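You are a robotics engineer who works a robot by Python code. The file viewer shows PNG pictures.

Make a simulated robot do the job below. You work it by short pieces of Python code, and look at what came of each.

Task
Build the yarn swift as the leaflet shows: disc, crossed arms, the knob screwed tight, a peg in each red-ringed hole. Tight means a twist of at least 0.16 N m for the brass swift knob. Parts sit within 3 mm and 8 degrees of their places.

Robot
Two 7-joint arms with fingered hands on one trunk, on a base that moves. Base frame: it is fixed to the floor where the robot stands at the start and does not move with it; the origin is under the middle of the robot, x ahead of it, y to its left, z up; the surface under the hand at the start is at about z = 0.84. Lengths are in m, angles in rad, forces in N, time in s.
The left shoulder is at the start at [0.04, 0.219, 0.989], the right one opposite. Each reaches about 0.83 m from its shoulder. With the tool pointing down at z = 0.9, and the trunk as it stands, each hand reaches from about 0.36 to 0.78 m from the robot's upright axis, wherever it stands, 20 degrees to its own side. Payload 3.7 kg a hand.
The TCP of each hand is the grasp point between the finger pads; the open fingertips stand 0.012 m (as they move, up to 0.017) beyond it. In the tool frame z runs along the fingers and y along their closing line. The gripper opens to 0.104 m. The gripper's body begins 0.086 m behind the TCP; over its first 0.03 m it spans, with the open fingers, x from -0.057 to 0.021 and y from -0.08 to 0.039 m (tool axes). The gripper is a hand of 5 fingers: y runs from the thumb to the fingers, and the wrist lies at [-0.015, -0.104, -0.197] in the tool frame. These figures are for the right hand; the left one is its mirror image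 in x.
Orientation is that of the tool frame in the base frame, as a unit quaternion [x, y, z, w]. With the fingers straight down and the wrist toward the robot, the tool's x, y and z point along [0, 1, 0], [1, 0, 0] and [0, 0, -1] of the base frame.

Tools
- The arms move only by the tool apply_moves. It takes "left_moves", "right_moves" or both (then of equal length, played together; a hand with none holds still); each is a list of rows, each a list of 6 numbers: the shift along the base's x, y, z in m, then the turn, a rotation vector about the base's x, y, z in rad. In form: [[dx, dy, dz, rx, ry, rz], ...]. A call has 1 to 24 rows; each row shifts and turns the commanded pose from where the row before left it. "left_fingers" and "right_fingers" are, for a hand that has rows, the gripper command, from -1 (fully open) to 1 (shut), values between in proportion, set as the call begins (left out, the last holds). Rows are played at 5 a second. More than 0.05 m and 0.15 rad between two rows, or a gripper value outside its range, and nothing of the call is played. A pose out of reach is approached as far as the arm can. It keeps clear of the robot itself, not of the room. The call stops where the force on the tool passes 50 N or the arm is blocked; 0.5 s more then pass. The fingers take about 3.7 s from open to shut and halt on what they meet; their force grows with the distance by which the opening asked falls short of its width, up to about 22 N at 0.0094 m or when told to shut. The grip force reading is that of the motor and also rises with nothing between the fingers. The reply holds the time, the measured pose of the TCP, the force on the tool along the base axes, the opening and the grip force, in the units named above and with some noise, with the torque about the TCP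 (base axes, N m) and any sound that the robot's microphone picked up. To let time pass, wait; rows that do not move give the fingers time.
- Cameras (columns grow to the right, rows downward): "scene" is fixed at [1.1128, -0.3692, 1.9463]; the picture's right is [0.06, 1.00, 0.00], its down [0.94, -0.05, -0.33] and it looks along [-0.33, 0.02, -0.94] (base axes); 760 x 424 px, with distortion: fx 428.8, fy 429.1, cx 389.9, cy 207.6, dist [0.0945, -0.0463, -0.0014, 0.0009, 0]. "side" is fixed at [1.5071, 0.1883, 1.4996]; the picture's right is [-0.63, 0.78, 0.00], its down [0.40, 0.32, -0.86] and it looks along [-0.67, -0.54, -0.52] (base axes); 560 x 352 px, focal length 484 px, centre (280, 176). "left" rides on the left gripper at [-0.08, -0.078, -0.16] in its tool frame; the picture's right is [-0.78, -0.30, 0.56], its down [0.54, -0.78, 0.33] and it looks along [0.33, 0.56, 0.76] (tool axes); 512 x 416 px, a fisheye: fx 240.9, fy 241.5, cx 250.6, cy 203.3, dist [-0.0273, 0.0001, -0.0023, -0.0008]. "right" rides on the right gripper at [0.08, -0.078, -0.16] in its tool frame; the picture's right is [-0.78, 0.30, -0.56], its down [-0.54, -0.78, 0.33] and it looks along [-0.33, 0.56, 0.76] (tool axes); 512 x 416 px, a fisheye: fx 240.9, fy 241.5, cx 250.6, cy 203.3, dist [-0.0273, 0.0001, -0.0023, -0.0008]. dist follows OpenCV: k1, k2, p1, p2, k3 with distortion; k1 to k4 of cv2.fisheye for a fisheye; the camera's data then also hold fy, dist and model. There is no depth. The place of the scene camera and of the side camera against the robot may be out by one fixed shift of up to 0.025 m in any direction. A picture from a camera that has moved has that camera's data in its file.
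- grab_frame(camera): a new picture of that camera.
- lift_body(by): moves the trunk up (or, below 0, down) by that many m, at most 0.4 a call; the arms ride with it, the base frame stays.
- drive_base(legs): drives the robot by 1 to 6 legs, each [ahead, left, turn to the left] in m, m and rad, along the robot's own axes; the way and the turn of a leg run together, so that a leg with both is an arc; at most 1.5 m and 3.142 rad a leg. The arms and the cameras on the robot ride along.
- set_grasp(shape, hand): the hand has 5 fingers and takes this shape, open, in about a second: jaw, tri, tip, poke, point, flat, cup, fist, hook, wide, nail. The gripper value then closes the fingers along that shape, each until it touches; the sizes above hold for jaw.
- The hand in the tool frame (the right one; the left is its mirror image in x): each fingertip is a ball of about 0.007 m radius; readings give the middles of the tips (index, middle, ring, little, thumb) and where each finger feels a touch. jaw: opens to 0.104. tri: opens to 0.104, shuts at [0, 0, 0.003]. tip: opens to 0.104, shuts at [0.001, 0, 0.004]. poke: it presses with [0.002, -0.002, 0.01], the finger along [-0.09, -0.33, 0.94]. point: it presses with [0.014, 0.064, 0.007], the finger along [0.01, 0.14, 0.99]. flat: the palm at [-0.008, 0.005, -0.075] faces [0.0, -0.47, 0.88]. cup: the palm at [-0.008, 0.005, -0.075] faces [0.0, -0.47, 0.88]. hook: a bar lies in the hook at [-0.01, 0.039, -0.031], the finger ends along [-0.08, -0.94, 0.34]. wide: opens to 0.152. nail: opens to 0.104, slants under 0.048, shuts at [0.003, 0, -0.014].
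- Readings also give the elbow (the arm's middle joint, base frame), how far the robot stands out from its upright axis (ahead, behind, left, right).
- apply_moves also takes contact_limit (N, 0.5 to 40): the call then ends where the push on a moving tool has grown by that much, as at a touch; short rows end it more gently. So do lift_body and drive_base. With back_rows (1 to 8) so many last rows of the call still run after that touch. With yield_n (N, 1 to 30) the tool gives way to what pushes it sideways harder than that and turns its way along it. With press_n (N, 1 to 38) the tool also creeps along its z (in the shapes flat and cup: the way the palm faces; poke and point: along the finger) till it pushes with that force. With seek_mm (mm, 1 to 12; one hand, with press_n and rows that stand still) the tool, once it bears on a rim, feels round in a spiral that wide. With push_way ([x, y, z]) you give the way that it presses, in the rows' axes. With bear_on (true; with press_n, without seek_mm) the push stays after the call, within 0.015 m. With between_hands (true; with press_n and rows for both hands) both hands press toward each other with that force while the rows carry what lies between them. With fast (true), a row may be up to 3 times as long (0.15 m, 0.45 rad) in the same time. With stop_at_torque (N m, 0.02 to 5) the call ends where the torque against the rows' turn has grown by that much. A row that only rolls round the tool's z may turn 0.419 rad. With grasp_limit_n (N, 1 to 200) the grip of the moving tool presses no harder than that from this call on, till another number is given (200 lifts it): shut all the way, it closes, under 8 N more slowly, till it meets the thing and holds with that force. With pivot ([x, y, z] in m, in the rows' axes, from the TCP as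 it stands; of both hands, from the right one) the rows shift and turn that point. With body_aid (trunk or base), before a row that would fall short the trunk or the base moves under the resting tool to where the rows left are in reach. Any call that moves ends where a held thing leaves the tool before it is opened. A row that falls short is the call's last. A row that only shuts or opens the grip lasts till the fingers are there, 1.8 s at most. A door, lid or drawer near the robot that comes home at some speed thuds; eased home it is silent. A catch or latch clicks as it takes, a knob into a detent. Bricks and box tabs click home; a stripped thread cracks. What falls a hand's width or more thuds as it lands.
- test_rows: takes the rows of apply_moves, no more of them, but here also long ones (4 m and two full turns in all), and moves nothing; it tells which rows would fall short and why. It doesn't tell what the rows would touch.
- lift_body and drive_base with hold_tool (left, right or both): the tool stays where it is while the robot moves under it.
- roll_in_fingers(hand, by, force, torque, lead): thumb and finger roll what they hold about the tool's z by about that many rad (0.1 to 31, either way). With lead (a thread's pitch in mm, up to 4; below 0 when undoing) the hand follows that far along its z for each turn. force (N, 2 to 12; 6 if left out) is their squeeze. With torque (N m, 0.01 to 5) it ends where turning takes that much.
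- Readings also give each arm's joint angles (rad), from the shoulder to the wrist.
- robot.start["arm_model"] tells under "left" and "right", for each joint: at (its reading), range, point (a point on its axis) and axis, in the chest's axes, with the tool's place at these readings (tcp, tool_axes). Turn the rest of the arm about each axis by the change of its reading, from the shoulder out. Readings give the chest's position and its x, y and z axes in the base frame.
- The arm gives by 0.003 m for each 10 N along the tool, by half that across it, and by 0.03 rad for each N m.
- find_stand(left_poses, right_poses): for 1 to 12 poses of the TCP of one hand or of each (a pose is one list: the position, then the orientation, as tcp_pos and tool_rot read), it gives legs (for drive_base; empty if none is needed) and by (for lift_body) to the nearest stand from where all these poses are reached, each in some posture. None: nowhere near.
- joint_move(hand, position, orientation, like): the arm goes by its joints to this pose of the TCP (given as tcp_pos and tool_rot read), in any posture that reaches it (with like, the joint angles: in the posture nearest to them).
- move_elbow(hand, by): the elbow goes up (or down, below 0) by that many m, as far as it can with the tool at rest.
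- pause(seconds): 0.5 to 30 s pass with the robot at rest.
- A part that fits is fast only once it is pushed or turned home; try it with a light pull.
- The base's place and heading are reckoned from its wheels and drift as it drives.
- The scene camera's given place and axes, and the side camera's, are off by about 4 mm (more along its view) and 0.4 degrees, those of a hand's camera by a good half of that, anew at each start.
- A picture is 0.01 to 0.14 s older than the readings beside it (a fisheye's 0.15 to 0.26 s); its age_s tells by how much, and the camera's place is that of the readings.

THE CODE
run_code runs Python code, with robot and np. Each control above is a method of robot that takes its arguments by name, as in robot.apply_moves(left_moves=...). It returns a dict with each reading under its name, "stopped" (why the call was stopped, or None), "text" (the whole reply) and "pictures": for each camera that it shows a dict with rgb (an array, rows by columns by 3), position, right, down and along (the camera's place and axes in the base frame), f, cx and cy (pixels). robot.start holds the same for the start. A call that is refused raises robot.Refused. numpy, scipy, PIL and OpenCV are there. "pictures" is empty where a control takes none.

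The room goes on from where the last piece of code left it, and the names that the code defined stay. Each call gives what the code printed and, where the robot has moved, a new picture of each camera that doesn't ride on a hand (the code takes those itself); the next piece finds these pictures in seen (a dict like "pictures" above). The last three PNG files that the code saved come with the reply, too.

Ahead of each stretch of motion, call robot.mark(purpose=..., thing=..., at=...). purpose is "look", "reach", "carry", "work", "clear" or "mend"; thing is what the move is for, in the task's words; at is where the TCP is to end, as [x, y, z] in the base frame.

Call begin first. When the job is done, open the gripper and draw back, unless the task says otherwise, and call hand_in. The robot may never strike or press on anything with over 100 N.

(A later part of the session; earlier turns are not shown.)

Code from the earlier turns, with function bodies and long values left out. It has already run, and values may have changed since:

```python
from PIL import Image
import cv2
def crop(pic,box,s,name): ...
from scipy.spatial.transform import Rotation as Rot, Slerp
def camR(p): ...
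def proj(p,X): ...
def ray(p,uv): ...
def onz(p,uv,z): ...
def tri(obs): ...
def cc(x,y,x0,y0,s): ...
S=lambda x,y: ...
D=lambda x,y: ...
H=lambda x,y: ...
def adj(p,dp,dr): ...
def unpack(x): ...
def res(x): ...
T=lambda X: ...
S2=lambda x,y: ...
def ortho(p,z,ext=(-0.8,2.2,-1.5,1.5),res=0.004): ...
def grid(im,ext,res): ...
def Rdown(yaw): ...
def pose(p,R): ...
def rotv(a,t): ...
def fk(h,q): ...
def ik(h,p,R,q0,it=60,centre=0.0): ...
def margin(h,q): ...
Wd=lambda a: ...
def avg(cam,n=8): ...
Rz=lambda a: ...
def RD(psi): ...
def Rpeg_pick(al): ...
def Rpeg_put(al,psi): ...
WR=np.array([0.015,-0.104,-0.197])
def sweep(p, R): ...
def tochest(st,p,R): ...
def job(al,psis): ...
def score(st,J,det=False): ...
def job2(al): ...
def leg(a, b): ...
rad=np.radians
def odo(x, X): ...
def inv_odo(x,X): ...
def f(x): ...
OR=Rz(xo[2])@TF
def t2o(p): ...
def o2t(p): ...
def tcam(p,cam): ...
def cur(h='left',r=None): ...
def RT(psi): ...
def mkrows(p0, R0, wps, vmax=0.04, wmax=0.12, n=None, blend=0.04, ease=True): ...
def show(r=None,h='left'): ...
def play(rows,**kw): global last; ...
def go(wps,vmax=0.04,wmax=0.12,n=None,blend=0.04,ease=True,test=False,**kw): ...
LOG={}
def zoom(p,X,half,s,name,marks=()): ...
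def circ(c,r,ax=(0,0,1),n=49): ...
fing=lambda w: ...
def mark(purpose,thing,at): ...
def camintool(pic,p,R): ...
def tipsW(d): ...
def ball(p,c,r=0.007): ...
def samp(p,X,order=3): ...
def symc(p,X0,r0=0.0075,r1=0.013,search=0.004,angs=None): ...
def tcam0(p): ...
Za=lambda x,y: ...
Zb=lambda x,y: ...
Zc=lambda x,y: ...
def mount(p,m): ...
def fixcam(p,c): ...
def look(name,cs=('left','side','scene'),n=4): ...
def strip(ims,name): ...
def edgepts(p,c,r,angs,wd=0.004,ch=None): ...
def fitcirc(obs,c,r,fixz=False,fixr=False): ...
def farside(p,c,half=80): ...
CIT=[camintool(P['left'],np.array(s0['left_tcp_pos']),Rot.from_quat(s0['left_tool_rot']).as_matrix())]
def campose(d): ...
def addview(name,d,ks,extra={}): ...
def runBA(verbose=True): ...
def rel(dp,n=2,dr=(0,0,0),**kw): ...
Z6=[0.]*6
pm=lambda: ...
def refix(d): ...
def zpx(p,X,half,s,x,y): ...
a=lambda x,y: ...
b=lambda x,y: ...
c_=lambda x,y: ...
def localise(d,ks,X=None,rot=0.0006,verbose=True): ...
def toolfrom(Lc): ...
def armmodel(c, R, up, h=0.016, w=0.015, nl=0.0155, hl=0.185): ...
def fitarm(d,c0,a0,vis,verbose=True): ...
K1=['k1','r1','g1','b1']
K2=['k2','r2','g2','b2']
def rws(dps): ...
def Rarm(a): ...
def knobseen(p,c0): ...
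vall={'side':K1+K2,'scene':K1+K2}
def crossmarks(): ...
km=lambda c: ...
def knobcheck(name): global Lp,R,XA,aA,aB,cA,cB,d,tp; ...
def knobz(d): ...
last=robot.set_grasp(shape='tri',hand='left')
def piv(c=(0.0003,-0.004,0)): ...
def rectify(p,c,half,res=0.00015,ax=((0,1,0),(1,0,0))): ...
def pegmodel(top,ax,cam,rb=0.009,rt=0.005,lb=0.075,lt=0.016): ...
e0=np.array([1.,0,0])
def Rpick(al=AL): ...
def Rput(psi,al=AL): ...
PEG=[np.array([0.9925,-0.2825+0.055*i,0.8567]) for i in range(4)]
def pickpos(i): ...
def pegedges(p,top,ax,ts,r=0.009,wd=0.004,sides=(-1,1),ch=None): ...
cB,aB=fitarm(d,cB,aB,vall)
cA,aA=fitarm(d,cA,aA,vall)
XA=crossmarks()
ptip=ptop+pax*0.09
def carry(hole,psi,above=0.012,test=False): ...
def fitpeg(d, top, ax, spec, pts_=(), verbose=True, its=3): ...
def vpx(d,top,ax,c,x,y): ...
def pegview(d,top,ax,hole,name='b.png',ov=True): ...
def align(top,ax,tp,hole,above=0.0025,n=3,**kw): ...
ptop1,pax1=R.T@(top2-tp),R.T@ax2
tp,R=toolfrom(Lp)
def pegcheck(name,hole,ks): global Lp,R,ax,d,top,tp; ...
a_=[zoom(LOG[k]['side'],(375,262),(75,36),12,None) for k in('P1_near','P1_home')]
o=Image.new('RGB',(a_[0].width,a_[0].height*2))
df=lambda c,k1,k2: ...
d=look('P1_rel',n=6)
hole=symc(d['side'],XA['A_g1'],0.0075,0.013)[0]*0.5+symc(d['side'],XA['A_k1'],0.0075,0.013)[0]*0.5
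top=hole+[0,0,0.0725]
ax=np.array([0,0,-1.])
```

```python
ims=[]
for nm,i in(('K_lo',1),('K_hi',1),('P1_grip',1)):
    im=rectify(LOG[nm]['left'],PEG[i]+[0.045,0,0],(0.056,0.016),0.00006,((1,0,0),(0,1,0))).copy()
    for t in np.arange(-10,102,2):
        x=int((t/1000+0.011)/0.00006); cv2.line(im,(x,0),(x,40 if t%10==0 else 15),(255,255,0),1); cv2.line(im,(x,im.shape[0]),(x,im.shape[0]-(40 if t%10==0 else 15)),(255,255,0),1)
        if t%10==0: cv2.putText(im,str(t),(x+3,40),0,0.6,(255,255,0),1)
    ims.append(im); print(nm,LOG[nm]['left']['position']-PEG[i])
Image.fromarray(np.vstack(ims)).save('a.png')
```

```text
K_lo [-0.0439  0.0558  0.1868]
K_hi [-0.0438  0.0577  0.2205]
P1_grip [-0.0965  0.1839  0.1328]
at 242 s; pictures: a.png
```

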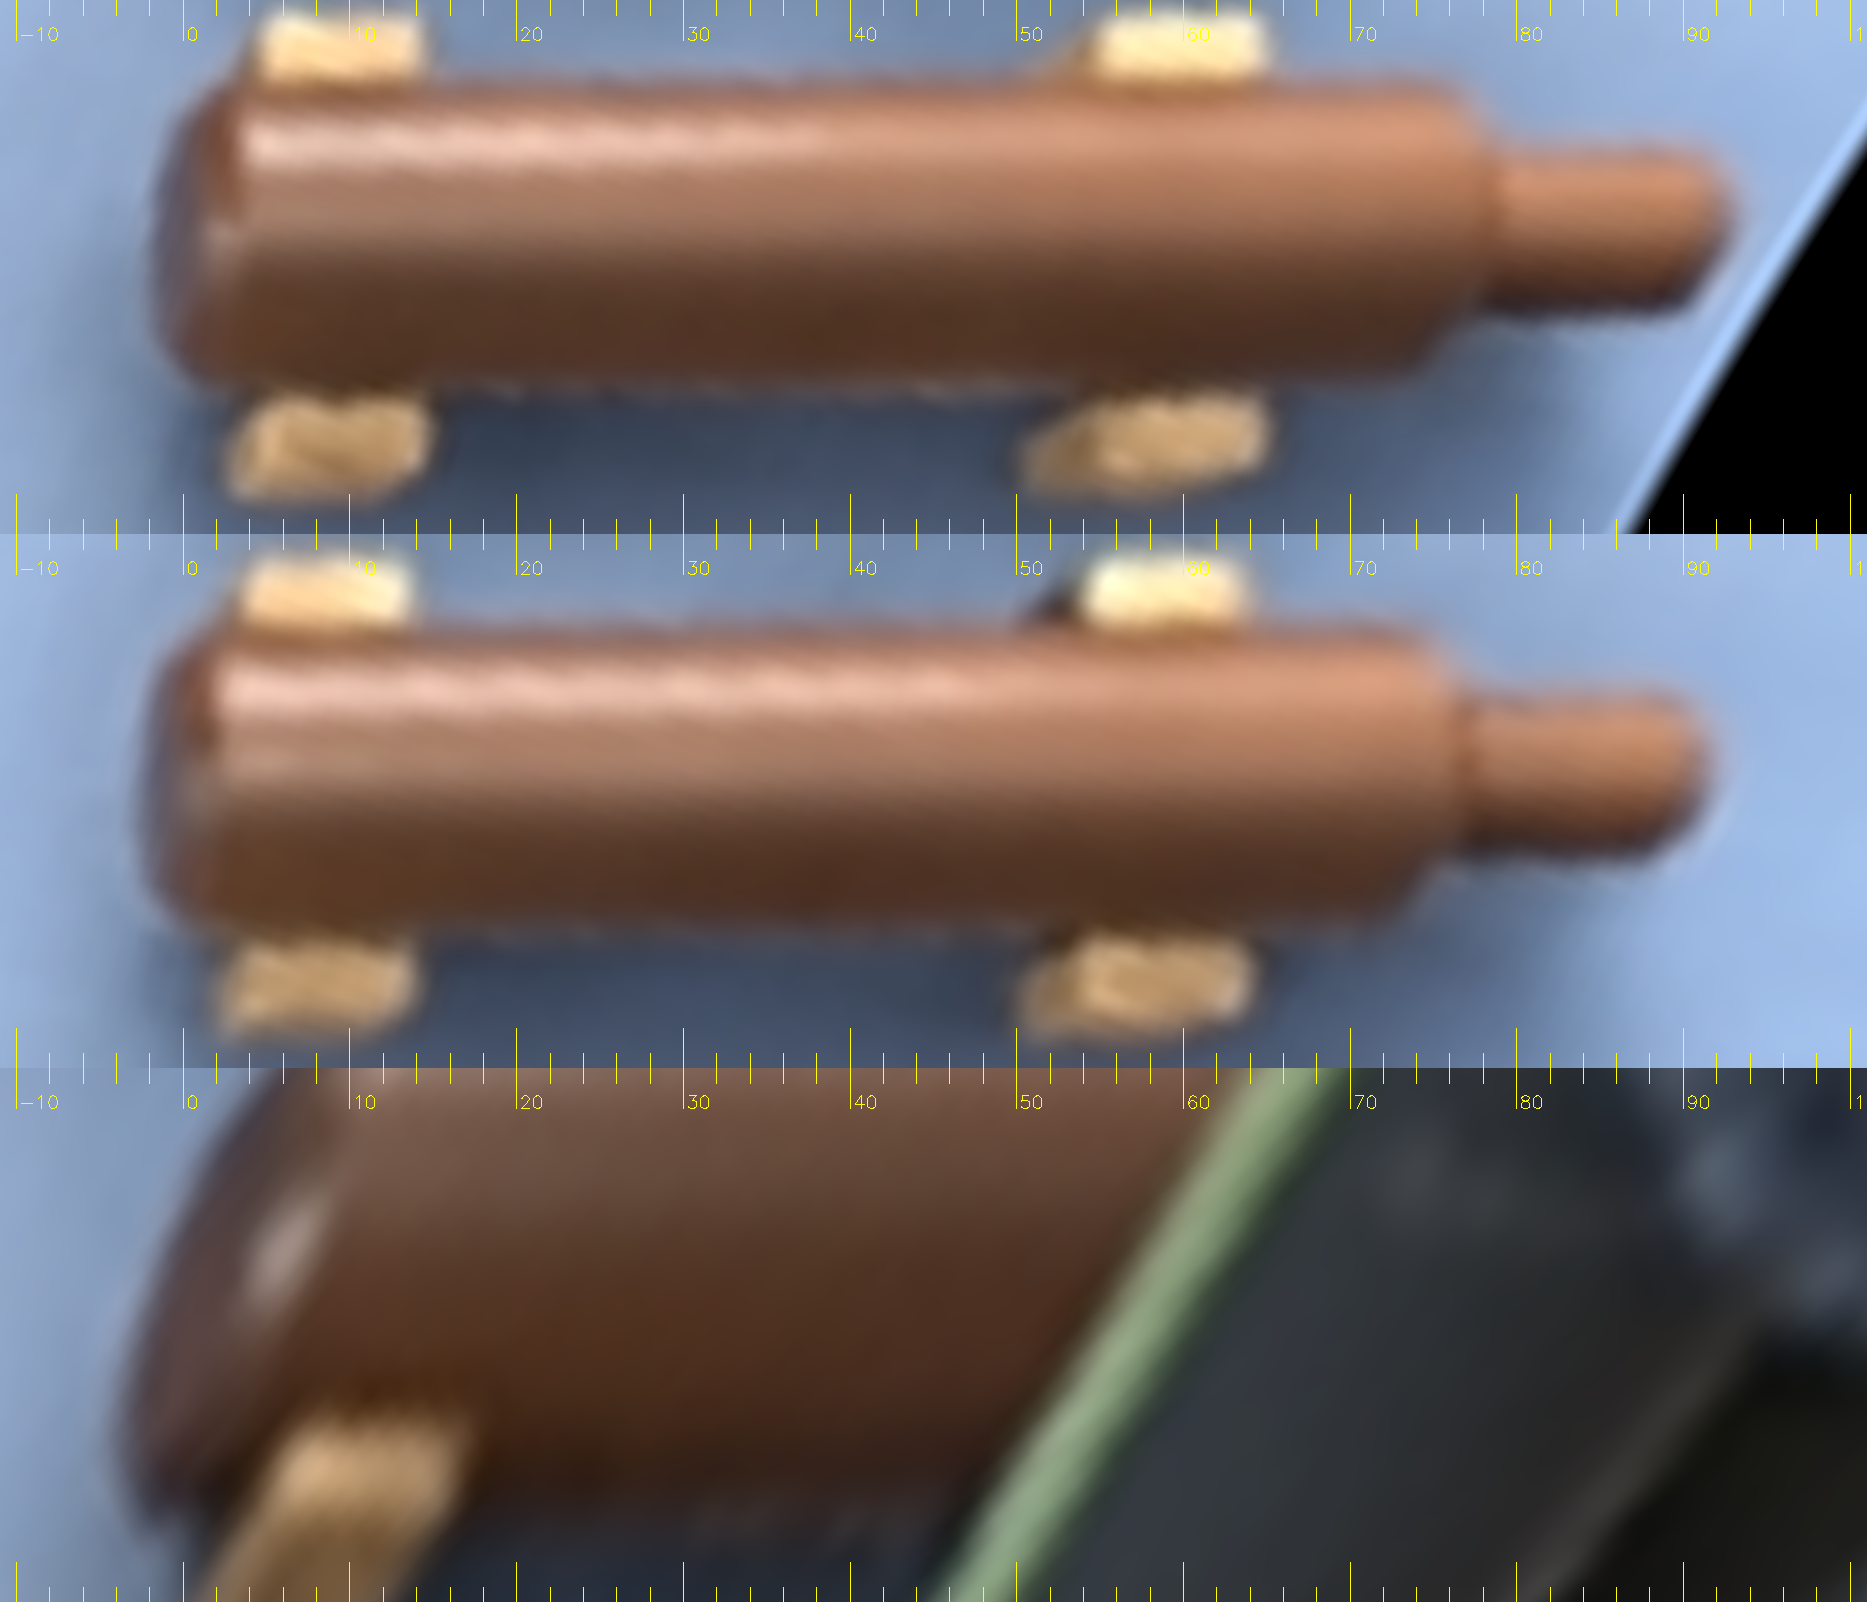

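```python
PL=0.090
def pegview(d,top,ax,hole,name='b.png',ov=True):
    m=lambda c:(pegmodel(top,ax,d[c],lb=0.074)+[circ(hole,0.005)]) if ov else []
    strip([zoom(d['L'],top+ax*0.025,(38,42),10,None,m('L')),zoom(d['side'],top+ax*0.052,(19,30),14,None,m('side')),zoom(d['scene'],top+ax*0.05,(15,21),20,None,m('scene'))],name)
chp=o2t(last['chest position']); chR=OR.T@np.array(last['chest axes']).T
def family(p,R,q0):
    pc_,Rc_=chR.T@(p-chp),chR.T@R; q,e=ik('left',pc_,Rc_,q0,it=120,centre=0.1); out=[]
    if e>1e-3: return []
    for sg in(1,-1):
        qq=q.copy(); prev=None
        for k in range(40):
            pp,RR,ps,axs=fk('left',qq); out.append((chp+chR@ps[3],qq.copy()))
            J=np.vstack([np.cross(axs,pp-ps).T,axs.T]); nv=np.linalg.svd(J)[2][-1]
            nv=nv*(np.sign(nv[2])*sg if prev is None else np.sign(nv@prev)); prev=nv
            qq,e=ik('left',pc_,Rc_,qq+0.2*nv)
            if e>1e-3 or margin('left',qq)<0.02: break
    return sorted(out,key=lambda o:o[1][2])
q0=np.array(last['left_joint angles'])
for hk in('B_r2','B_r1','A_r2'):
    for psi in(-20,-40,-60,-80):
        Rp=Rput(psi,19.5); tg=XA[hk]-[0,0,0.016]-Rp@ptip; F=family(tg,Rp,q0)
        ok=[o for o in F if o[1][6]<2.7]
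        if not ok: print(hk,psi,'none',len(F)); continue
        o=max(ok,key=lambda o:o[0][2]); print(hk,psi,'wrist',np.round(tg+Rp@WR,2),'elbow',np.round(o[0],2),'q',np.round(o[1],2))
```

```text
B_r2 -20 wrist [1.   0.1  0.99] elbow [ 1.24 -0.07  0.98] q [ 0.53  0.62 -0.62  1.53 -0.42 -1.06  2.66]
B_r2 -40 wrist [1.   0.02 0.99] elbow [ 1.25 -0.13  1.01] q [ 0.53  0.83 -0.67  1.51 -0.2  -0.61  2.6 ]
B_r2 -60 wrist [ 0.97 -0.05  0.99] elbow [1.1  0.11 1.2 ] q [ 1.62  0.03  2.45  1.31 -0.38 -1.2  -0.99]
B_r2 -80 wrist [ 0.91 -0.1   0.99] elbow [ 1.14 -0.1   1.17] q [ 1.53  0.78 -2.53  0.87  1.19  0.75  2.15]
B_r1 -20 wrist [1.2  0.29 0.99] elbow [1.26 0.02 0.93] q [ 0.45  0.32 -1.07  1.94 -0.78 -1.78  2.7 ]
B_r1 -40 wrist [1.19 0.22 0.99] elbow [ 1.28 -0.06  0.94] q [ 0.36  0.54 -0.97  2.09 -0.63 -1.37  2.63]
B_r1 -60 wrist [1.17 0.15 0.99] elbow [ 1.27 -0.13  1.  ] q [ 0.44  0.82 -1.02  2.11 -0.42 -0.93  2.69]
B_r1 -80 wrist [1.11 0.09 0.99] elbow [ 1.25 -0.16  1.05] q [ 0.59  0.99 -1.1   1.98 -0.28 -0.41  2.69]
A_r2 -20 wrist [1.2  0.1  0.99] elbow [ 1.37 -0.14  0.96] q [-0.06  0.74 -0.48  2.23 -0.64 -1.35  2.69]
A_r2 -40 wrist [1.19 0.02 0.99] elbow [ 1.42 -0.17  0.99] q [-0.31  0.84 -0.15  2.22 -0.42 -0.8   2.57]
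A_r2 -60 wrist [ 1.16 -0.05  0.99] elbow [ 1.4  -0.22  1.05] q [-0.4   1.09 -0.06  2.07 -0.31 -0.31  2.67]
A_r2 -80 wrist [ 1.11 -0.1   0.99] elbow [ 1.29 -0.22  1.19] q [ 1.71  1.41 -2.47  1.82  1.29  0.48  1.42]
at 242 s; pictures: none, as the robot has not moved
```

```python
def pickpos(i): return np.array([1.0228,PEG[i][1]-0.002,0.8633])
def topeg(i,test=False):
    p,R=cur(); zh=R[:,2]*[1,1,0]; zh/=np.linalg.norm(zh)
    w0=p-zh*0.03+[0,0,0.07]; w2=pickpos(i)+[0,0.005,0.08]; mid=0.5*(w0+w2); mid[2]=1.02
    wps=[(w0,R),(mid,Slerp([0,1],Rot.from_matrix([R,Rpick()]))(0.5).as_matrix()),(w2,Rpick()),(pickpos(i)+[0,0,0.028],Rpick())]
    rows=mkrows(p,R,wps,0.04,0.125,None,0.02); t=robot.test_rows(left_moves=rows)['text']; print(len(rows),t.split('\n')[0])
    if test or not t.startswith('every row'): print(t); return False
    mark('reach','peg',pickpos(i)); play(rows); return True
def pegsight(name,i):
    global d,tp,R,cA,aA,cB,aB,XA
    d=look(name,n=6); CIT.append(camintool(d['raw_left'],*d['pose']))
    tp,R=toolfrom(d['left']); print('tcp',tp,cur()[0])
    for j in range(i+1):
        e=pegedges(d['left'],PEG[j],e0,np.linspace(0.02,0.034,6),ch=[1,0,-1]); print(j,np.round(e[e[:,1]<0,2].mean()*1000,2),np.round(e[e[:,1]>0,2].mean()*1000,2))
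    tw=np.array(d['r']['left_fingertips'])@R.T+tp
    strip([zoom(d['left'],(272,240),50,9,None,sum([pegmodel(t,e0,d['left'],lb=0.074) for t in PEG[:i+1]],[])),zoom(d['side'],tp-[0,0,0.01],28,16,None,[ball(d['side'],t) for t in tw[[0,1,4]]])],'a.png')
    nr=['k1','g1','b1','k2','g2','b2']
    return e[:,2].mean()
if topeg(2):
    off=pegsight('P2_hi',2)
    cB,aB=fitarm(d,cB,aB,vall); cA,aA=fitarm(d,cA,aA,{'side':['k1','g1','b1']+K2,'scene':['g1','b1']+K2}); XA=crossmarks()
    hole=XA['A_r1']; top=hole+[0,0,0.074]; ax=np.array([0,0,-1.])
    strip([zoom(d[c],hole+[0,0,0.035],(20,30),14,None,m) for c in('side','scene') for m in([pegmodel(top,ax,d[c],lb=0.074)] if c=='scene' else [pegmodel(top,ax,d[c],lb=0.074),[]])],'b.png')
```

```text
19 every row is in reach
t 247.1 stop None | pos [ 1.0219 -0.1751  0.892 ] z [ 0.3075 -0.0021 -0.9515] y [-0.0019 -1.      0.0016]
  F [ 0.0843 -0.2879  0.2   ] M [ 0.    0.   -0.02] w 0.0334 gf 0.0 tri q [1.192, 1.201, -1.426, 1.491, 0.998, -1.902, 1.936] elbow [ 1.2374 -0.1892  1.1489]
  tips [[-0.0093, 0.0241, 0.0048], [0.0095, 0.0241, 0.004], [0.0252, -0.007, -0.0555], [0.0371, -0.0081, -0.0622], [-0.0002, -0.025, 0.0028]]
   left joints allow a turn about the tool's z of: [3.316, -1.222] | robot x, y, heading: [1.5402, -0.2778, 2.652] | chest position: [1.5351, -0.282, 1.198]
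tcp [ 1.0204 -0.1754  0.8921] [ 1.0219 -0.1751  0.892 ]
0 -0.92 -1.56
1 -1.39 -1.99
2 -1.48 -2.2
arm centre [0.8815 0.1692 0.8943] yaw 44.96 pitch -0.05 res 0.11 0.05
arm centre [0.8813 0.1693 0.8943] yaw 134.76 pitch -0.11 res 0.19 0.07
at 247 s; pictures: scene, side, a.png, b.png
```

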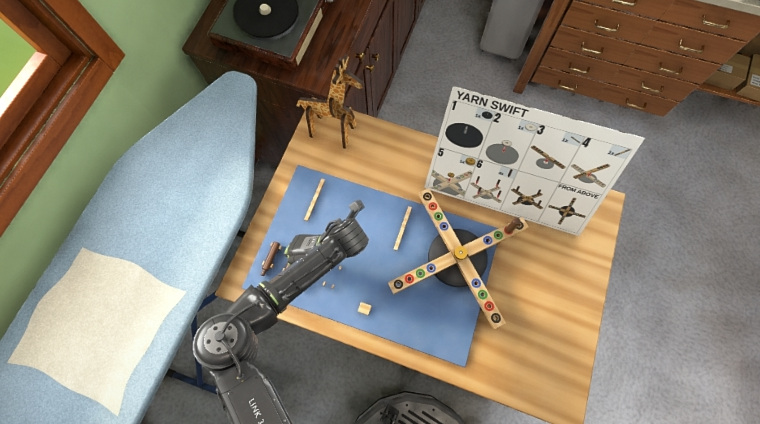

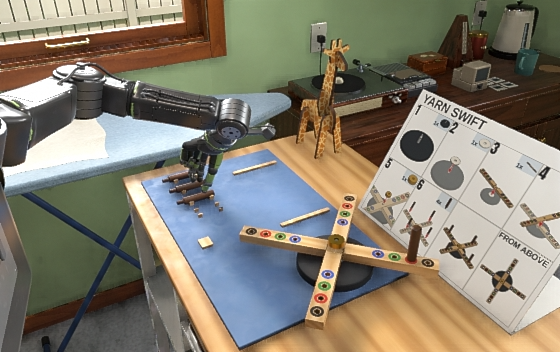

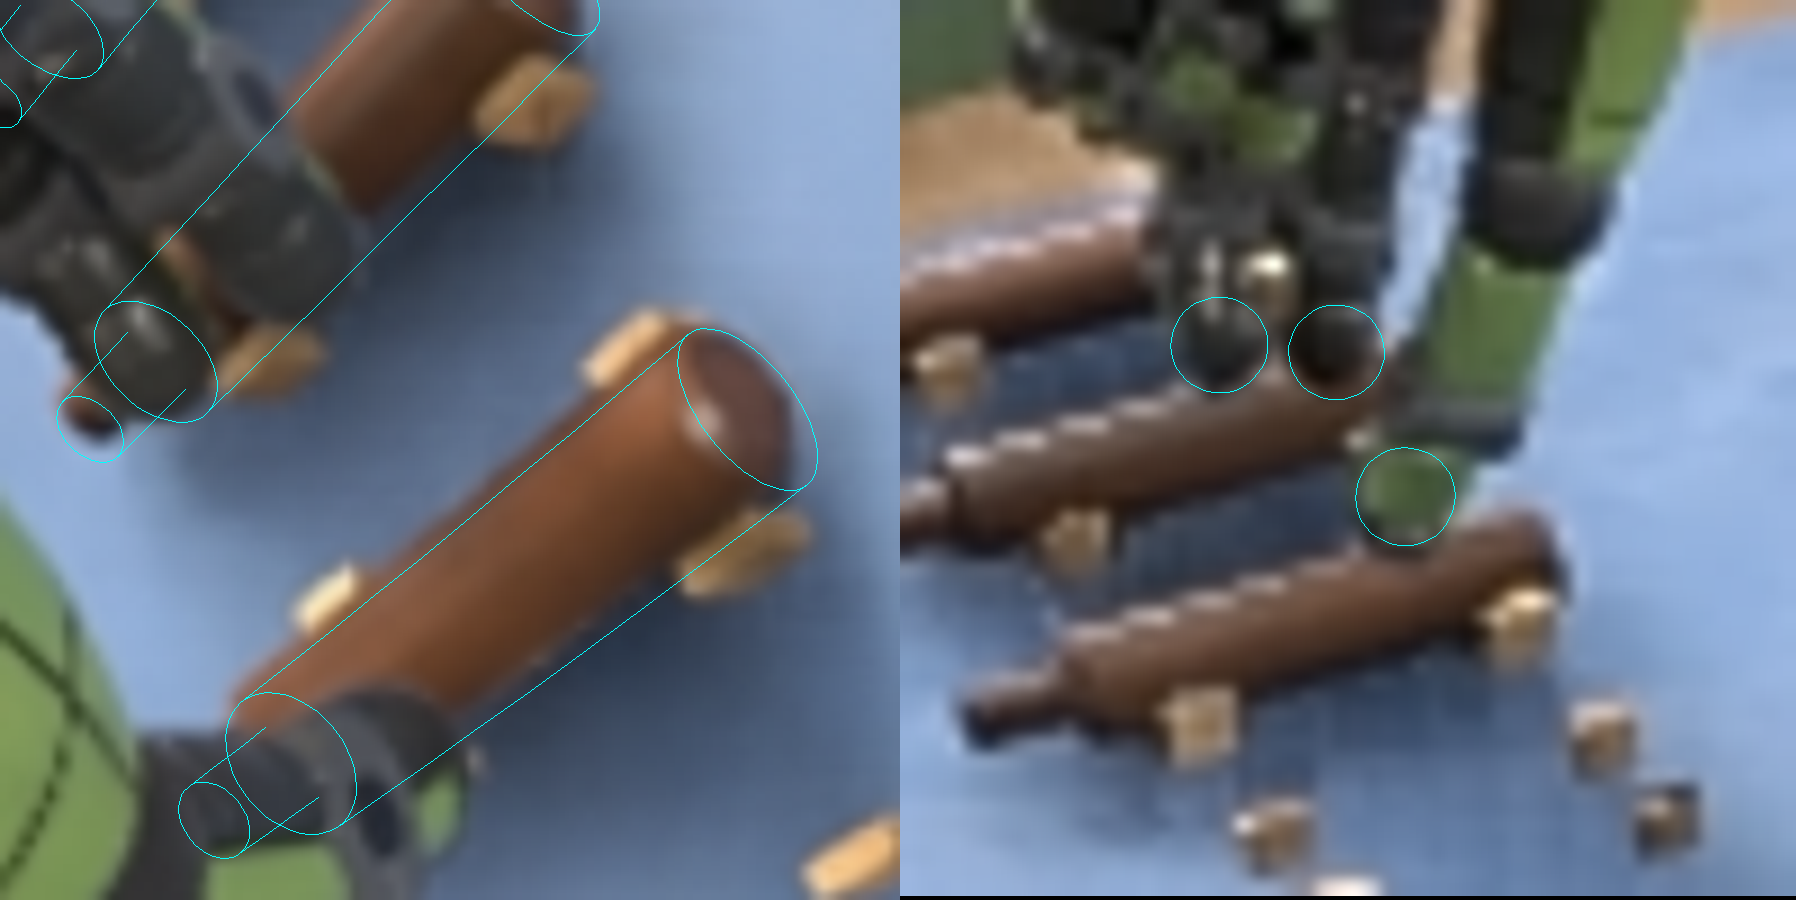

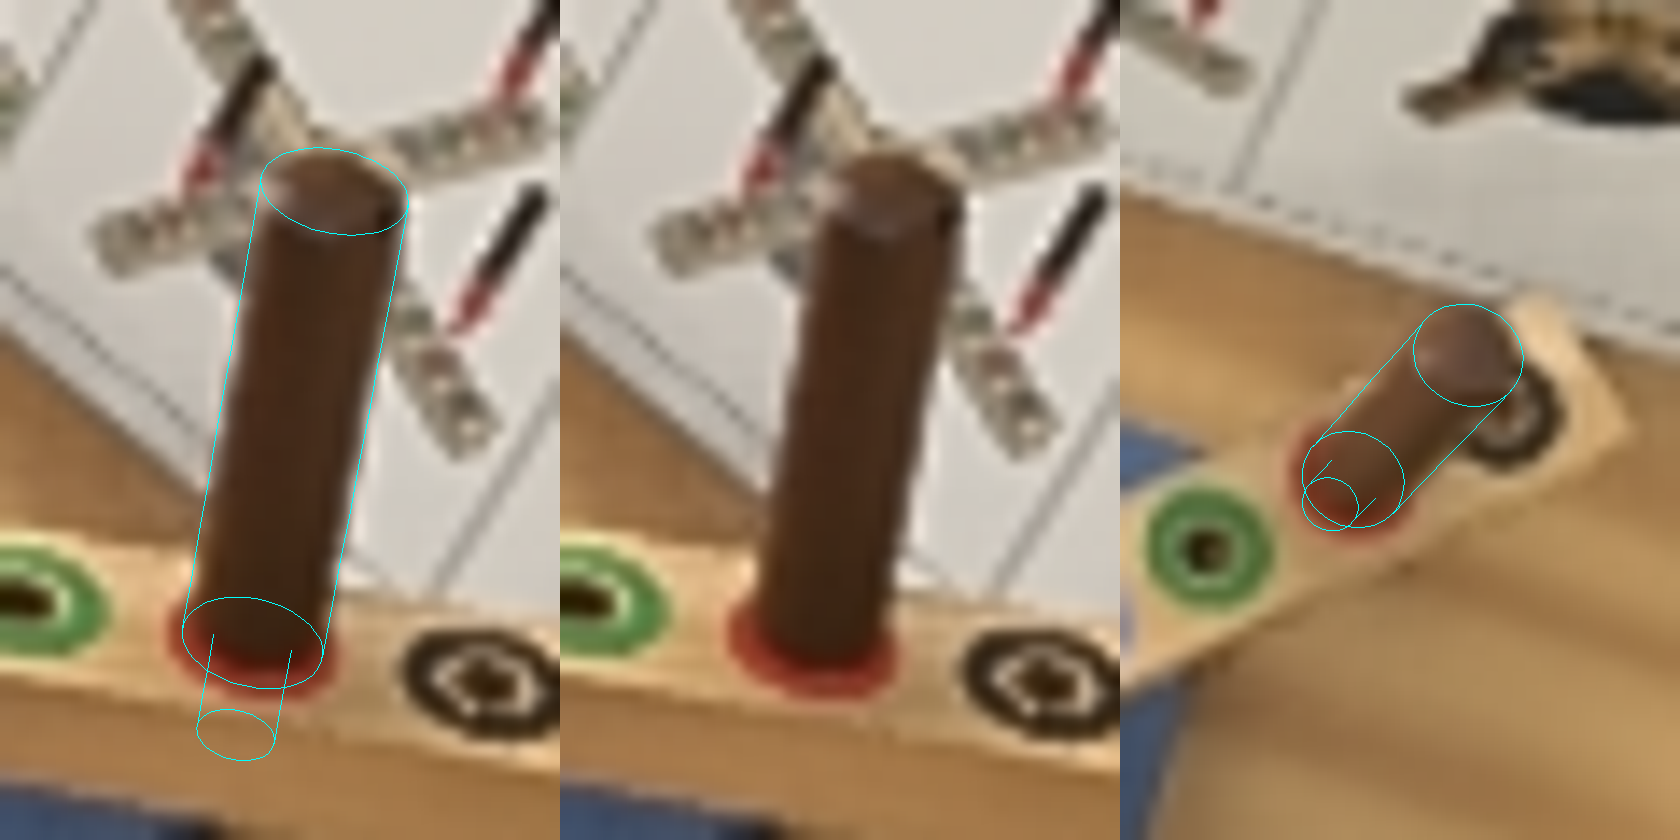

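```python
def grip(dn,du,dz,name,i):
    global d,tp,R
    play(rws([[dn/2,du/2,dz/6]]*2+[[0,0,dz/6]]*4),contact_limit=3.0)
    play([Z6],left_fingers=1.0,grasp_limit_n=14)
    d=look(name,cs=('left','side'),n=3); CIT.append(camintool(d['raw_left'],*d['pose']))
    tp,R=toolfrom(d['left']); print(tp)
    strip([zoom(d['left'],(260,240),50,9,None,pegmodel(tp+R@ptop1,R@pax1,d['left'],lb=0.074)),zoom(d['side'],tp,28,16,None)],'a.png')
grip(0.001,0.0002,-0.0285,'P2_grip',2)
ptip=ptop1+pax1*PL
def Rput(psi,al=None):
    R0=Rz(rad(psi))@rotv([0,1,0],np.pi/2)@Rpick(); a=R0@pax1
    return Rot.from_rotvec(np.cross(a,[0,0,-1.])).as_matrix()@R0
carry(XA['B_r2'],-45,test=True)
```

```text
t 248.8 stop None | pos [ 1.0218 -0.1752  0.8632] z [ 0.3059 -0.0043 -0.952 ] y [-0.0023 -1.      0.0038]
  F [ 0.0281 -0.096  -0.3   ] M [-0.0468  0.0176 -0.03  ] w 0.034 gf 0.0 tri q [1.136, 1.175, -1.436, 1.459, 0.988, -1.845, 1.963] elbow [ 1.2329 -0.1878  1.143 ]
  tips [[-0.009, 0.0232, 0.0047], [0.0095, 0.0241, 0.004], [0.0252, -0.007, -0.0555], [0.0371, -0.0081, -0.0622], [-0.0002, -0.025, 0.0028]]
   left joints allow a turn about the tool's z of: [3.142, -1.222] | robot x, y, heading: [1.5402, -0.2778, 2.652] | chest position: [1.5352, -0.282, 1.198]
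t 251.3 stop None | pos [ 1.0216 -0.1751  0.8631] z [ 0.3093 -0.0005 -0.951 ] y [-0.0058 -1.     -0.0013]
  F [1.0535 2.8089 0.9   ] M [ 0.0428 -0.0396  0.    ] w 0.0124 gf 14.0 tri q [1.136, 1.175, -1.435, 1.457, 0.99, -1.843, 1.96] elbow [ 1.2329 -0.1878  1.143 ]
  tips [[-0.0089, 0.013, 0.0029], [0.0088, 0.0115, 0.0046], [0.0249, -0.0056, -0.0646], [0.0372, -0.0058, -0.0701], [-0.0003, -0.0141, 0.0029]]
   left_mean force: [-0.03, 0.64, 0.2] | left_touch: [[-0.009, 0.0077, 0.0029], [0.0086, 0.0077, 0.0061], -, -, [-0.0004, -0.0096, 0.0039]] | left joints allow a turn about the tool's z of: [3.142, -1.222] | robot x, y, heading: [1.5402, -0.2778, 2.652] | chest position: [1.5353, -0.2817, 1.198]
[ 1.0223 -0.1743  0.8628]
19 every row is in reach
left fingertips at the last pose, as now bent (base frame): [[0.778, -0.284, 0.976], [0.782, -0.287, 0.959], [0.831, -0.341, 0.966], [0.835, -0.348, 0.957], [0.803, -0.273, 0.967]]
tip [ 1.0832 -0.1717  0.8645] palm [ 1.0582 -0.1754  0.9499]
tip [ 1.0817 -0.1704  0.8854] palm [ 1.0574 -0.1743  0.971 ]
tip [ 1.0686 -0.1597  0.8977] palm [ 1.0507 -0.1656  0.9848]
tip [ 1.0509 -0.1454  0.9036] palm [ 1.0414 -0.1542  0.9917]
tip [ 1.0326 -0.1308  0.9096] palm [ 1.0314 -0.1429  0.9978]
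tip [ 1.0136 -0.1159  0.9158] palm [ 1.0206 -0.1316  1.0032]
tip [ 0.9941 -0.1006  0.9223] palm [ 1.0089 -0.1202  1.0079]
tip [ 0.9741 -0.0849  0.9292] palm [ 0.9963 -0.1087  1.0121]
tip [ 0.9535 -0.0689  0.9365] palm [ 0.9827 -0.097   1.0157]
tip [ 0.9326 -0.0525  0.9395] palm [ 0.9682 -0.0851  1.0143]
tip [ 0.9113 -0.0357  0.938 ] palm [ 0.9526 -0.0728  1.0076]
tip [ 0.8898 -0.0185  0.937 ] palm [ 0.9359 -0.0602  1.0007]
tip [ 0.868  -0.001   0.9366] palm [ 0.9183 -0.0472  0.9937]
tip [0.8461 0.0168 0.9368] palm [ 0.8997 -0.0337  0.9869]
tip [0.8242 0.035  0.9378] palm [ 0.8801 -0.0198  0.9803]
tip [0.8024 0.0534 0.9394] palm [ 0.8596 -0.0053  0.974 ]
tip [0.785  0.0682 0.9343] palm [0.8427 0.0066 0.9624]
tip [0.7826 0.0704 0.9166] palm [0.8403 0.0083 0.9438]
tip [0.7826 0.0704 0.9065] palm [0.8403 0.0083 0.9337]
at 251 s; pictures: scene, side, a.png
```

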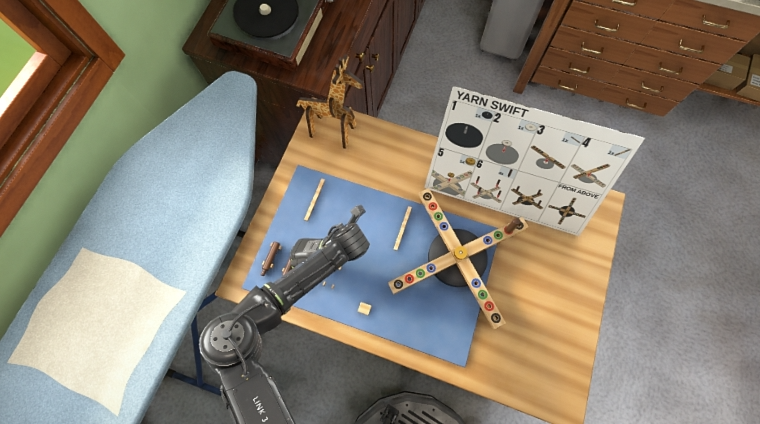

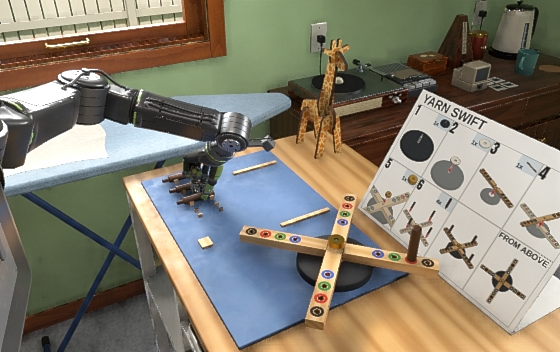

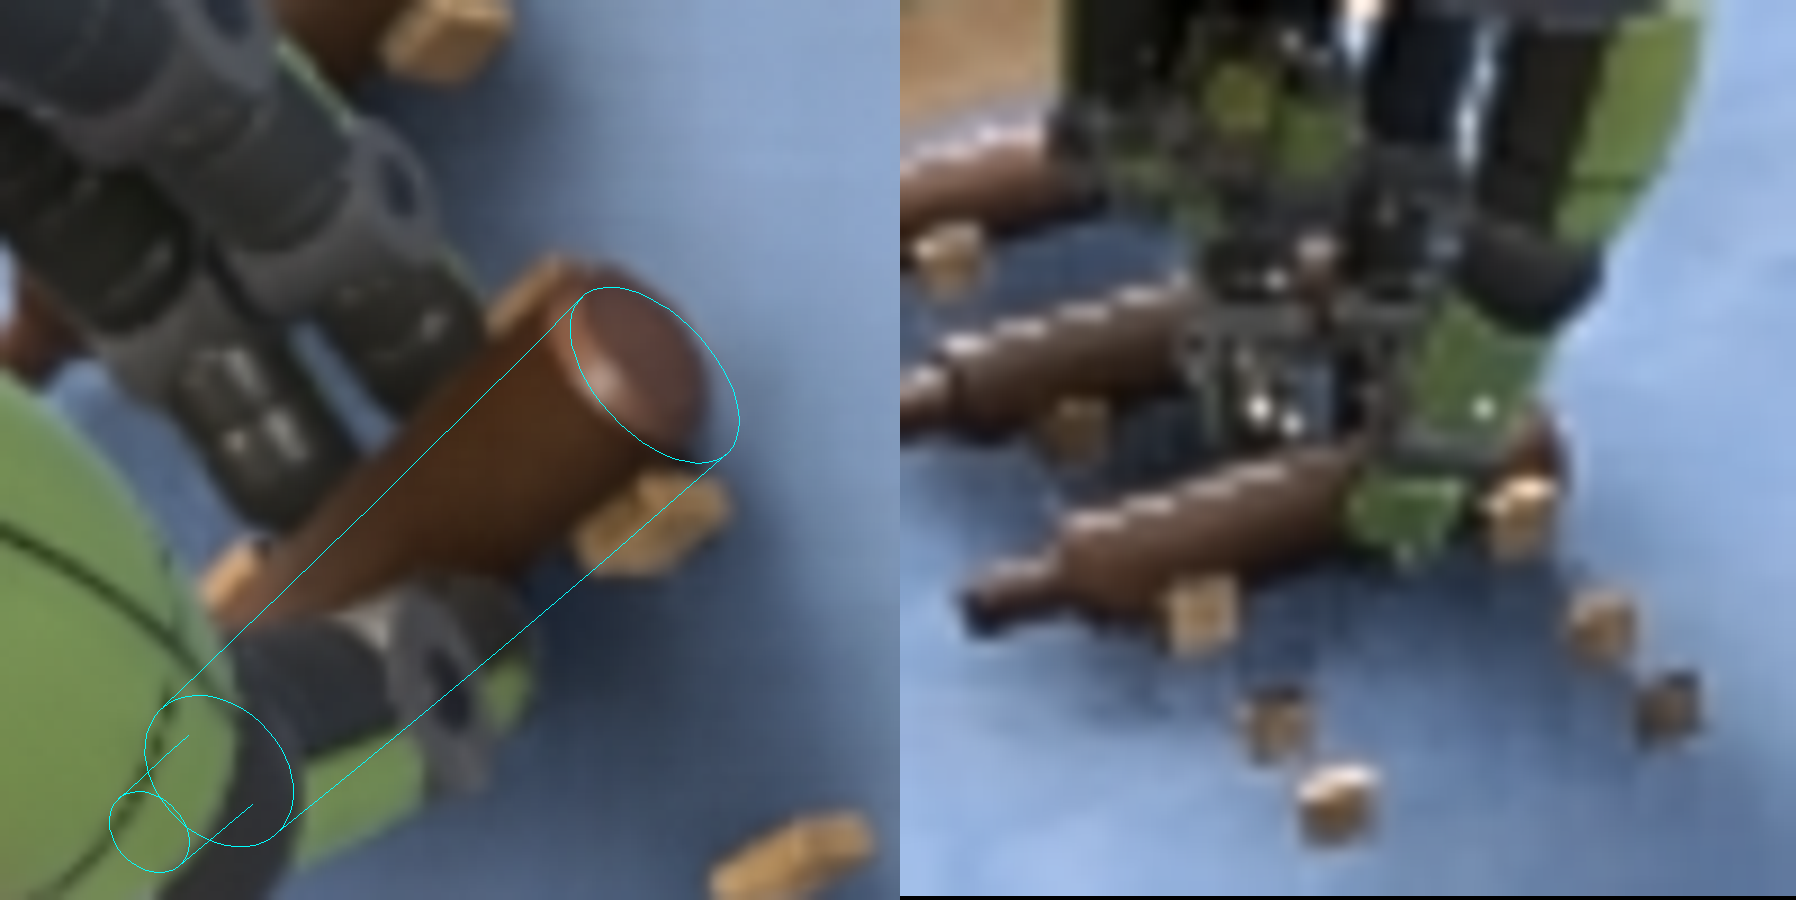

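```python
print(cur()); print(XA)
```

```text
(array([ 1.0216, -0.1751,  0.8631]), array([[ 0.9509, -0.0058,  0.3093],
       [-0.0059, -1.    , -0.0005],
       [ 0.3093, -0.0013, -0.951 ]]))
{'A_k1': array([0.7618, 0.2898, 0.8939]), 'A_r1': array([0.7829, 0.2686, 0.894 ]), 'A_g1': array([0.804 , 0.2473, 0.8941]), 'A_b1': array([0.8251, 0.226 , 0.8941]), 'A_b2': array([0.9375, 0.1126, 0.8944]), 'A_g2': array([0.9586, 0.0913, 0.8945]), 'A_r2': array([0.9797, 0.07  , 0.8946]), 'A_k2': array([1.0008, 0.0488, 0.8946]), 'B_k1': array([1.0016, 0.2891, 0.8942]), 'B_r1': array([0.9804, 0.2679, 0.8942]), 'B_g1': array([0.9592, 0.2468, 0.8942]), 'B_b1': array([0.938 , 0.2256, 0.8943]), 'B_b2': array([0.825 , 0.1127, 0.8944]), 'B_g2': array([0.8038, 0.0915, 0.8944]), 'B_r2': array([0.7826, 0.0704, 0.8945]), 'B_k2': array([0.7614, 0.0492, 0.8945])}
at 251 s; pictures: none, as the robot has not moved
```

```python
hole=XA['B_r2'].copy()
carry(hole,-45)
d=look('p2a',n=4); CIT.append(camintool(d['raw_left'],*d['pose']))
im=zoom(d['left'],(256,208),(256,208),2.5,'a.png',[XA[k][None] for k in XA])
print({k:np.round(proj(d['left'],XA[k])[0]) for k in XA})
```

```text
t 252.4 stop stopped in row 4 (left hand): the held thing left the tool; the commanded pose is now the measured one | pos [ 1.0083 -0.1621  0.9135] z [ 0.2241  0.0165 -0.9744] y [-0.0458 -0.9986 -0.0275]
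  F [-0.4073 -0.7444  1.1   ] M [0.0096 0.0028 0.    ] w 0.0003 gf 9.7 tri q [1.204, 1.229, -1.368, 1.576, 0.986, -1.894, 1.953] elbow [ 1.2423 -0.1952  1.1569]
  tips [[-0.0086, 0.006, 0.0048], [0.0094, 0.0042, 0.0047], [0.025, -0.0065, -0.0549], [0.0361, -0.0083, -0.0616], [0.0, -0.0055, 0.0034]]
   left joints allow a turn about the tool's z of: [3.491, -1.396] | robot x, y, heading: [1.5402, -0.2778, 2.652] | chest position: [1.5351, -0.2821, 1.198] | stopped in row 4 (left hand): the held thing left the tool; the commanded pose is now the measured one
a.png origin 0 0 scale 2.5
{'A_k1': array([479., 362.]), 'A_r1': array([485., 375.]), 'A_g1': array([490., 389.]), 'A_b1': array([493., 403.]), 'A_b2': array([446., 461.]), 'A_g2': array([423., 462.]), 'A_r2': array([397., 459.]), 'A_k2': array([369., 452.]), 'B_k1': array([391., 505.]), 'B_r1': array([405., 498.]), 'B_g1': array([419., 490.]), 'B_b1': array([435., 480.]), 'B_b2': array([537., 371.]), 'B_g2': array([554., 338.]), 'B_r2': array([568., 301.]), 'B_k2': array([578., 262.])}
at 253 s; pictures: scene, side, a.png
```

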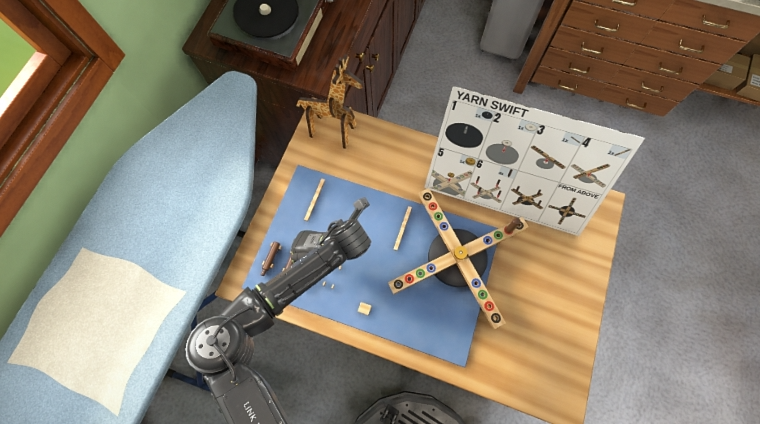

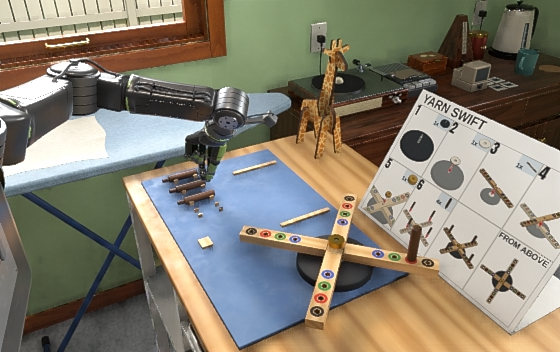

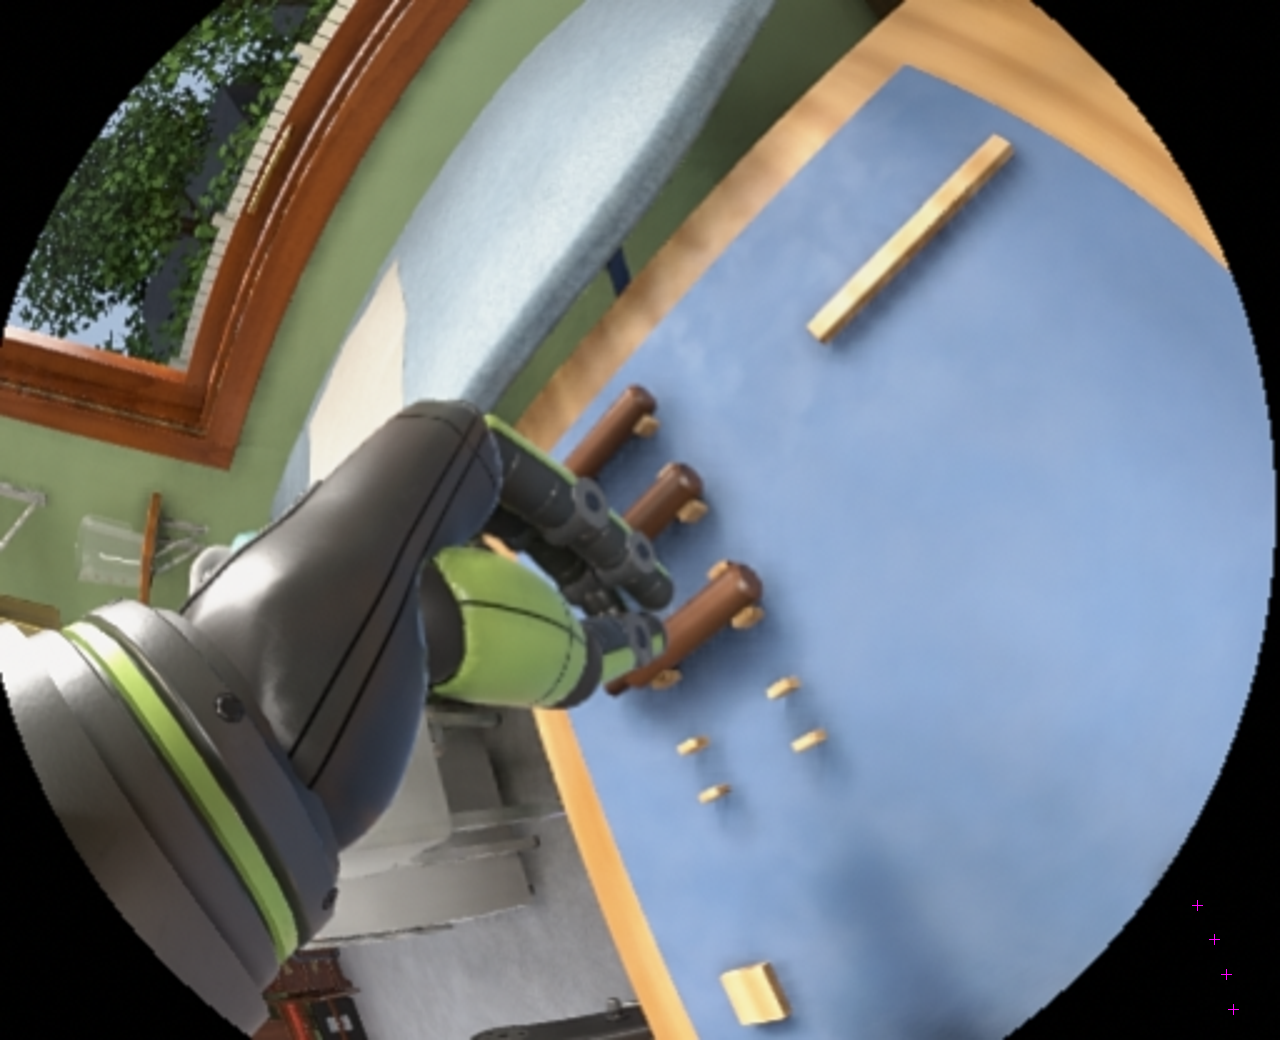

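```python
print(list(LOG.keys())[-14:])
for k in list(LOG.keys())[-14:]:
    dd=LOG[k]; r=dd['r']; tp_,R_=toolfrom(dd['left'])
    print(k,dd['pose'][0],tp_, 'w',r.get('left_gripper_width',None), {kk:r[kk] for kk in r if 'touch' in kk and 'left' in kk})
    print('   tips',np.round(np.array(r['left_fingertips'])[[0,1,4]]@R_.T+tp_,4).tolist())
print([k for k in LOG['p2a']['r'].keys()])
```

```text
['K_r4', 'K_t1', 'K_t2', 'K_t3', 'P1_hi', 'P1_grip', 'P1_over', 'P1_near', 'P1_in', 'P1_home', 'P1_rel', 'P2_hi', 'P2_grip', 'p2a']
K_r4 [0.8784 0.1669 0.9363] [0.8782 0.167  0.9352] w None {}
   tips [[0.8287, 0.1364, 0.9319], [0.8406, 0.125, 0.9315], [0.9234, 0.2039, 0.9333]]
K_t1 [0.879  0.1654 0.9105] [0.8802 0.1647 0.9091] w None {'left_touch': [[-0.0079, 0.011, 0.0042], [0.0058, 0.0081, 0.0033], None, None, [-0.0033, -0.0205, 0.0026]]}
   tips [[0.8633, 0.1651, 0.9045], [0.8728, 0.1521, 0.9059], [0.9018, 0.1772, 0.9063]]
K_t2 [0.8791 0.1652 0.9105] [0.8789 0.1651 0.9087] w None {'left_touch': [[-0.0077, 0.0108, 0.0043], [0.007, 0.0077, 0.003], None, None, [-0.001, -0.0202, 0.0031]]}
   tips [[0.8621, 0.1665, 0.9041], [0.8713, 0.1523, 0.9066], [0.901, 0.1748, 0.9057]]
K_t3 [0.8793 0.1655 0.9103] [0.8798 0.1658 0.9101] w None {'left_touch': [[-0.0092, 0.0119, 0.0042], [0.0069, 0.008, 0.003], None, None, [-0.0005, -0.0193, 0.0034]]}
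   tips [[0.8621, 0.1702, 0.9063], [0.8713, 0.1536, 0.9081], [0.9021, 0.1733, 0.9074]]
P1_hi [ 1.0238 -0.1194  0.8916] [ 1.0236 -0.1195  0.8898] w None {}
   tips [[1.0165, -0.1437, 0.8833], [1.0334, -0.1438, 0.889], [1.0244, -0.0945, 0.8867]]
P1_grip [ 1.0223 -0.1211  0.8632] [ 1.0222 -0.1217  0.8639] w None {'left_touch': [[-0.0082, 0.0048, 0.0044], [0.0083, 0.0037, 0.0046], None, None, [-0.0005, -0.0117, 0.005]]}
   tips [[1.0153, -0.1308, 0.858], [1.032, -0.13, 0.8647], [1.0233, -0.1039, 0.8605]]
P1_over [0.7866 0.2623 0.9652] [0.7858 0.2619 0.9662] w None {'left_touch': [[-0.0088, 0.0048, 0.005], [0.0067, 0.0031, 0.0058], None, None, [-0.0013, -0.0133, 0.0045]]}
   tips [[0.7746, 0.2604, 0.9738], [0.7797, 0.2566, 0.9577], [0.7938, 0.2767, 0.9662]]
P1_near [0.7872 0.2622 0.9572] [0.786  0.261  0.9564] w None {'left_touch': [[-0.0095, 0.0048, 0.005], [0.0066, 0.0031, 0.0065], None, None, [-0.0019, -0.0117, 0.0053]]}
   tips [[0.7748, 0.2598, 0.9641], [0.78, 0.2554, 0.9482], [0.794, 0.2758, 0.956]]
P1_in [0.7871 0.2615 0.9376] [0.7892 0.2621 0.9376] w None {'left_touch': [[-0.0094, 0.0043, 0.005], [0.008, 0.0032, 0.0061], None, None, [-0.0006, -0.0132, 0.0045]]}
   tips [[0.778, 0.261, 0.9453], [0.7841, 0.2579, 0.9289], [0.7972, 0.2769, 0.9372]]
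P1_home [0.7871 0.2619 0.9318] [0.7884 0.2626 0.9307] w None {'left_touch': [[-0.0084, 0.0052, 0.0048], [0.0074, 0.0021, 0.0065], None, None, [-0.0007, -0.0121, 0.005]]}
   tips [[0.7771, 0.2615, 0.9384], [0.7837, 0.2578, 0.9208], [0.7963, 0.2775, 0.9302]]
P1_rel [0.7885 0.2623 0.9383] [0.7874 0.2607 0.9392] w None {}
   tips [[0.7661, 0.2473, 0.9469], [0.7713, 0.2425, 0.9295], [0.8014, 0.2815, 0.9379]]
P2_hi [ 1.0219 -0.1751  0.892 ] [ 1.0203 -0.1754  0.8921] w None {}
   tips [[1.0129, -0.1995, 0.8847], [1.0305, -0.1996, 0.8913], [1.0211, -0.1505, 0.8894]]
P2_grip [ 1.0216 -0.1751  0.8631] [ 1.0223 -0.1743  0.8628] w None {'left_touch': [[-0.009, 0.0077, 0.0029], [0.0086, 0.0077, 0.0061], None, None, [-0.0004, -0.0096, 0.0039]]}
   tips [[1.0146, -0.1873, 0.8572], [1.032, -0.1858, 0.8611], [1.0229, -0.1602, 0.8599]]
p2a [ 1.0083 -0.1621  0.9135] [ 1.0084 -0.1621  0.9134] w None {}
   tips [[1.0008, -0.1676, 0.9066], [1.0184, -0.1667, 0.9107], [1.0094, -0.1566, 0.9102]]
['stopped', 'text', 't', 'left_tcp_pos', 'left_tool_rot', 'left_wrist_force', 'left_wrist_torque', 'left_grip_width', 'left_grip_force', 'left_shape', 'left_fingertips', 'left_joint angles', 'left_elbow', 'right_tcp_pos', 'right_tool_rot', 'right_wrist_force', 'right_wrist_torque', 'right_grip_width', 'right_grip_force', 'right_shape', 'right_fingertips', 'right_joint angles', 'right_elbow', "left joints allow a turn about the tool's z of", 'trunk travel left (down, up)', 'robot x, y, heading', 'stands out', 'chest position', 'chest axes', 'stopped in row 4 (left hand)']
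at 253 s; pictures: none, as the robot has not moved
```

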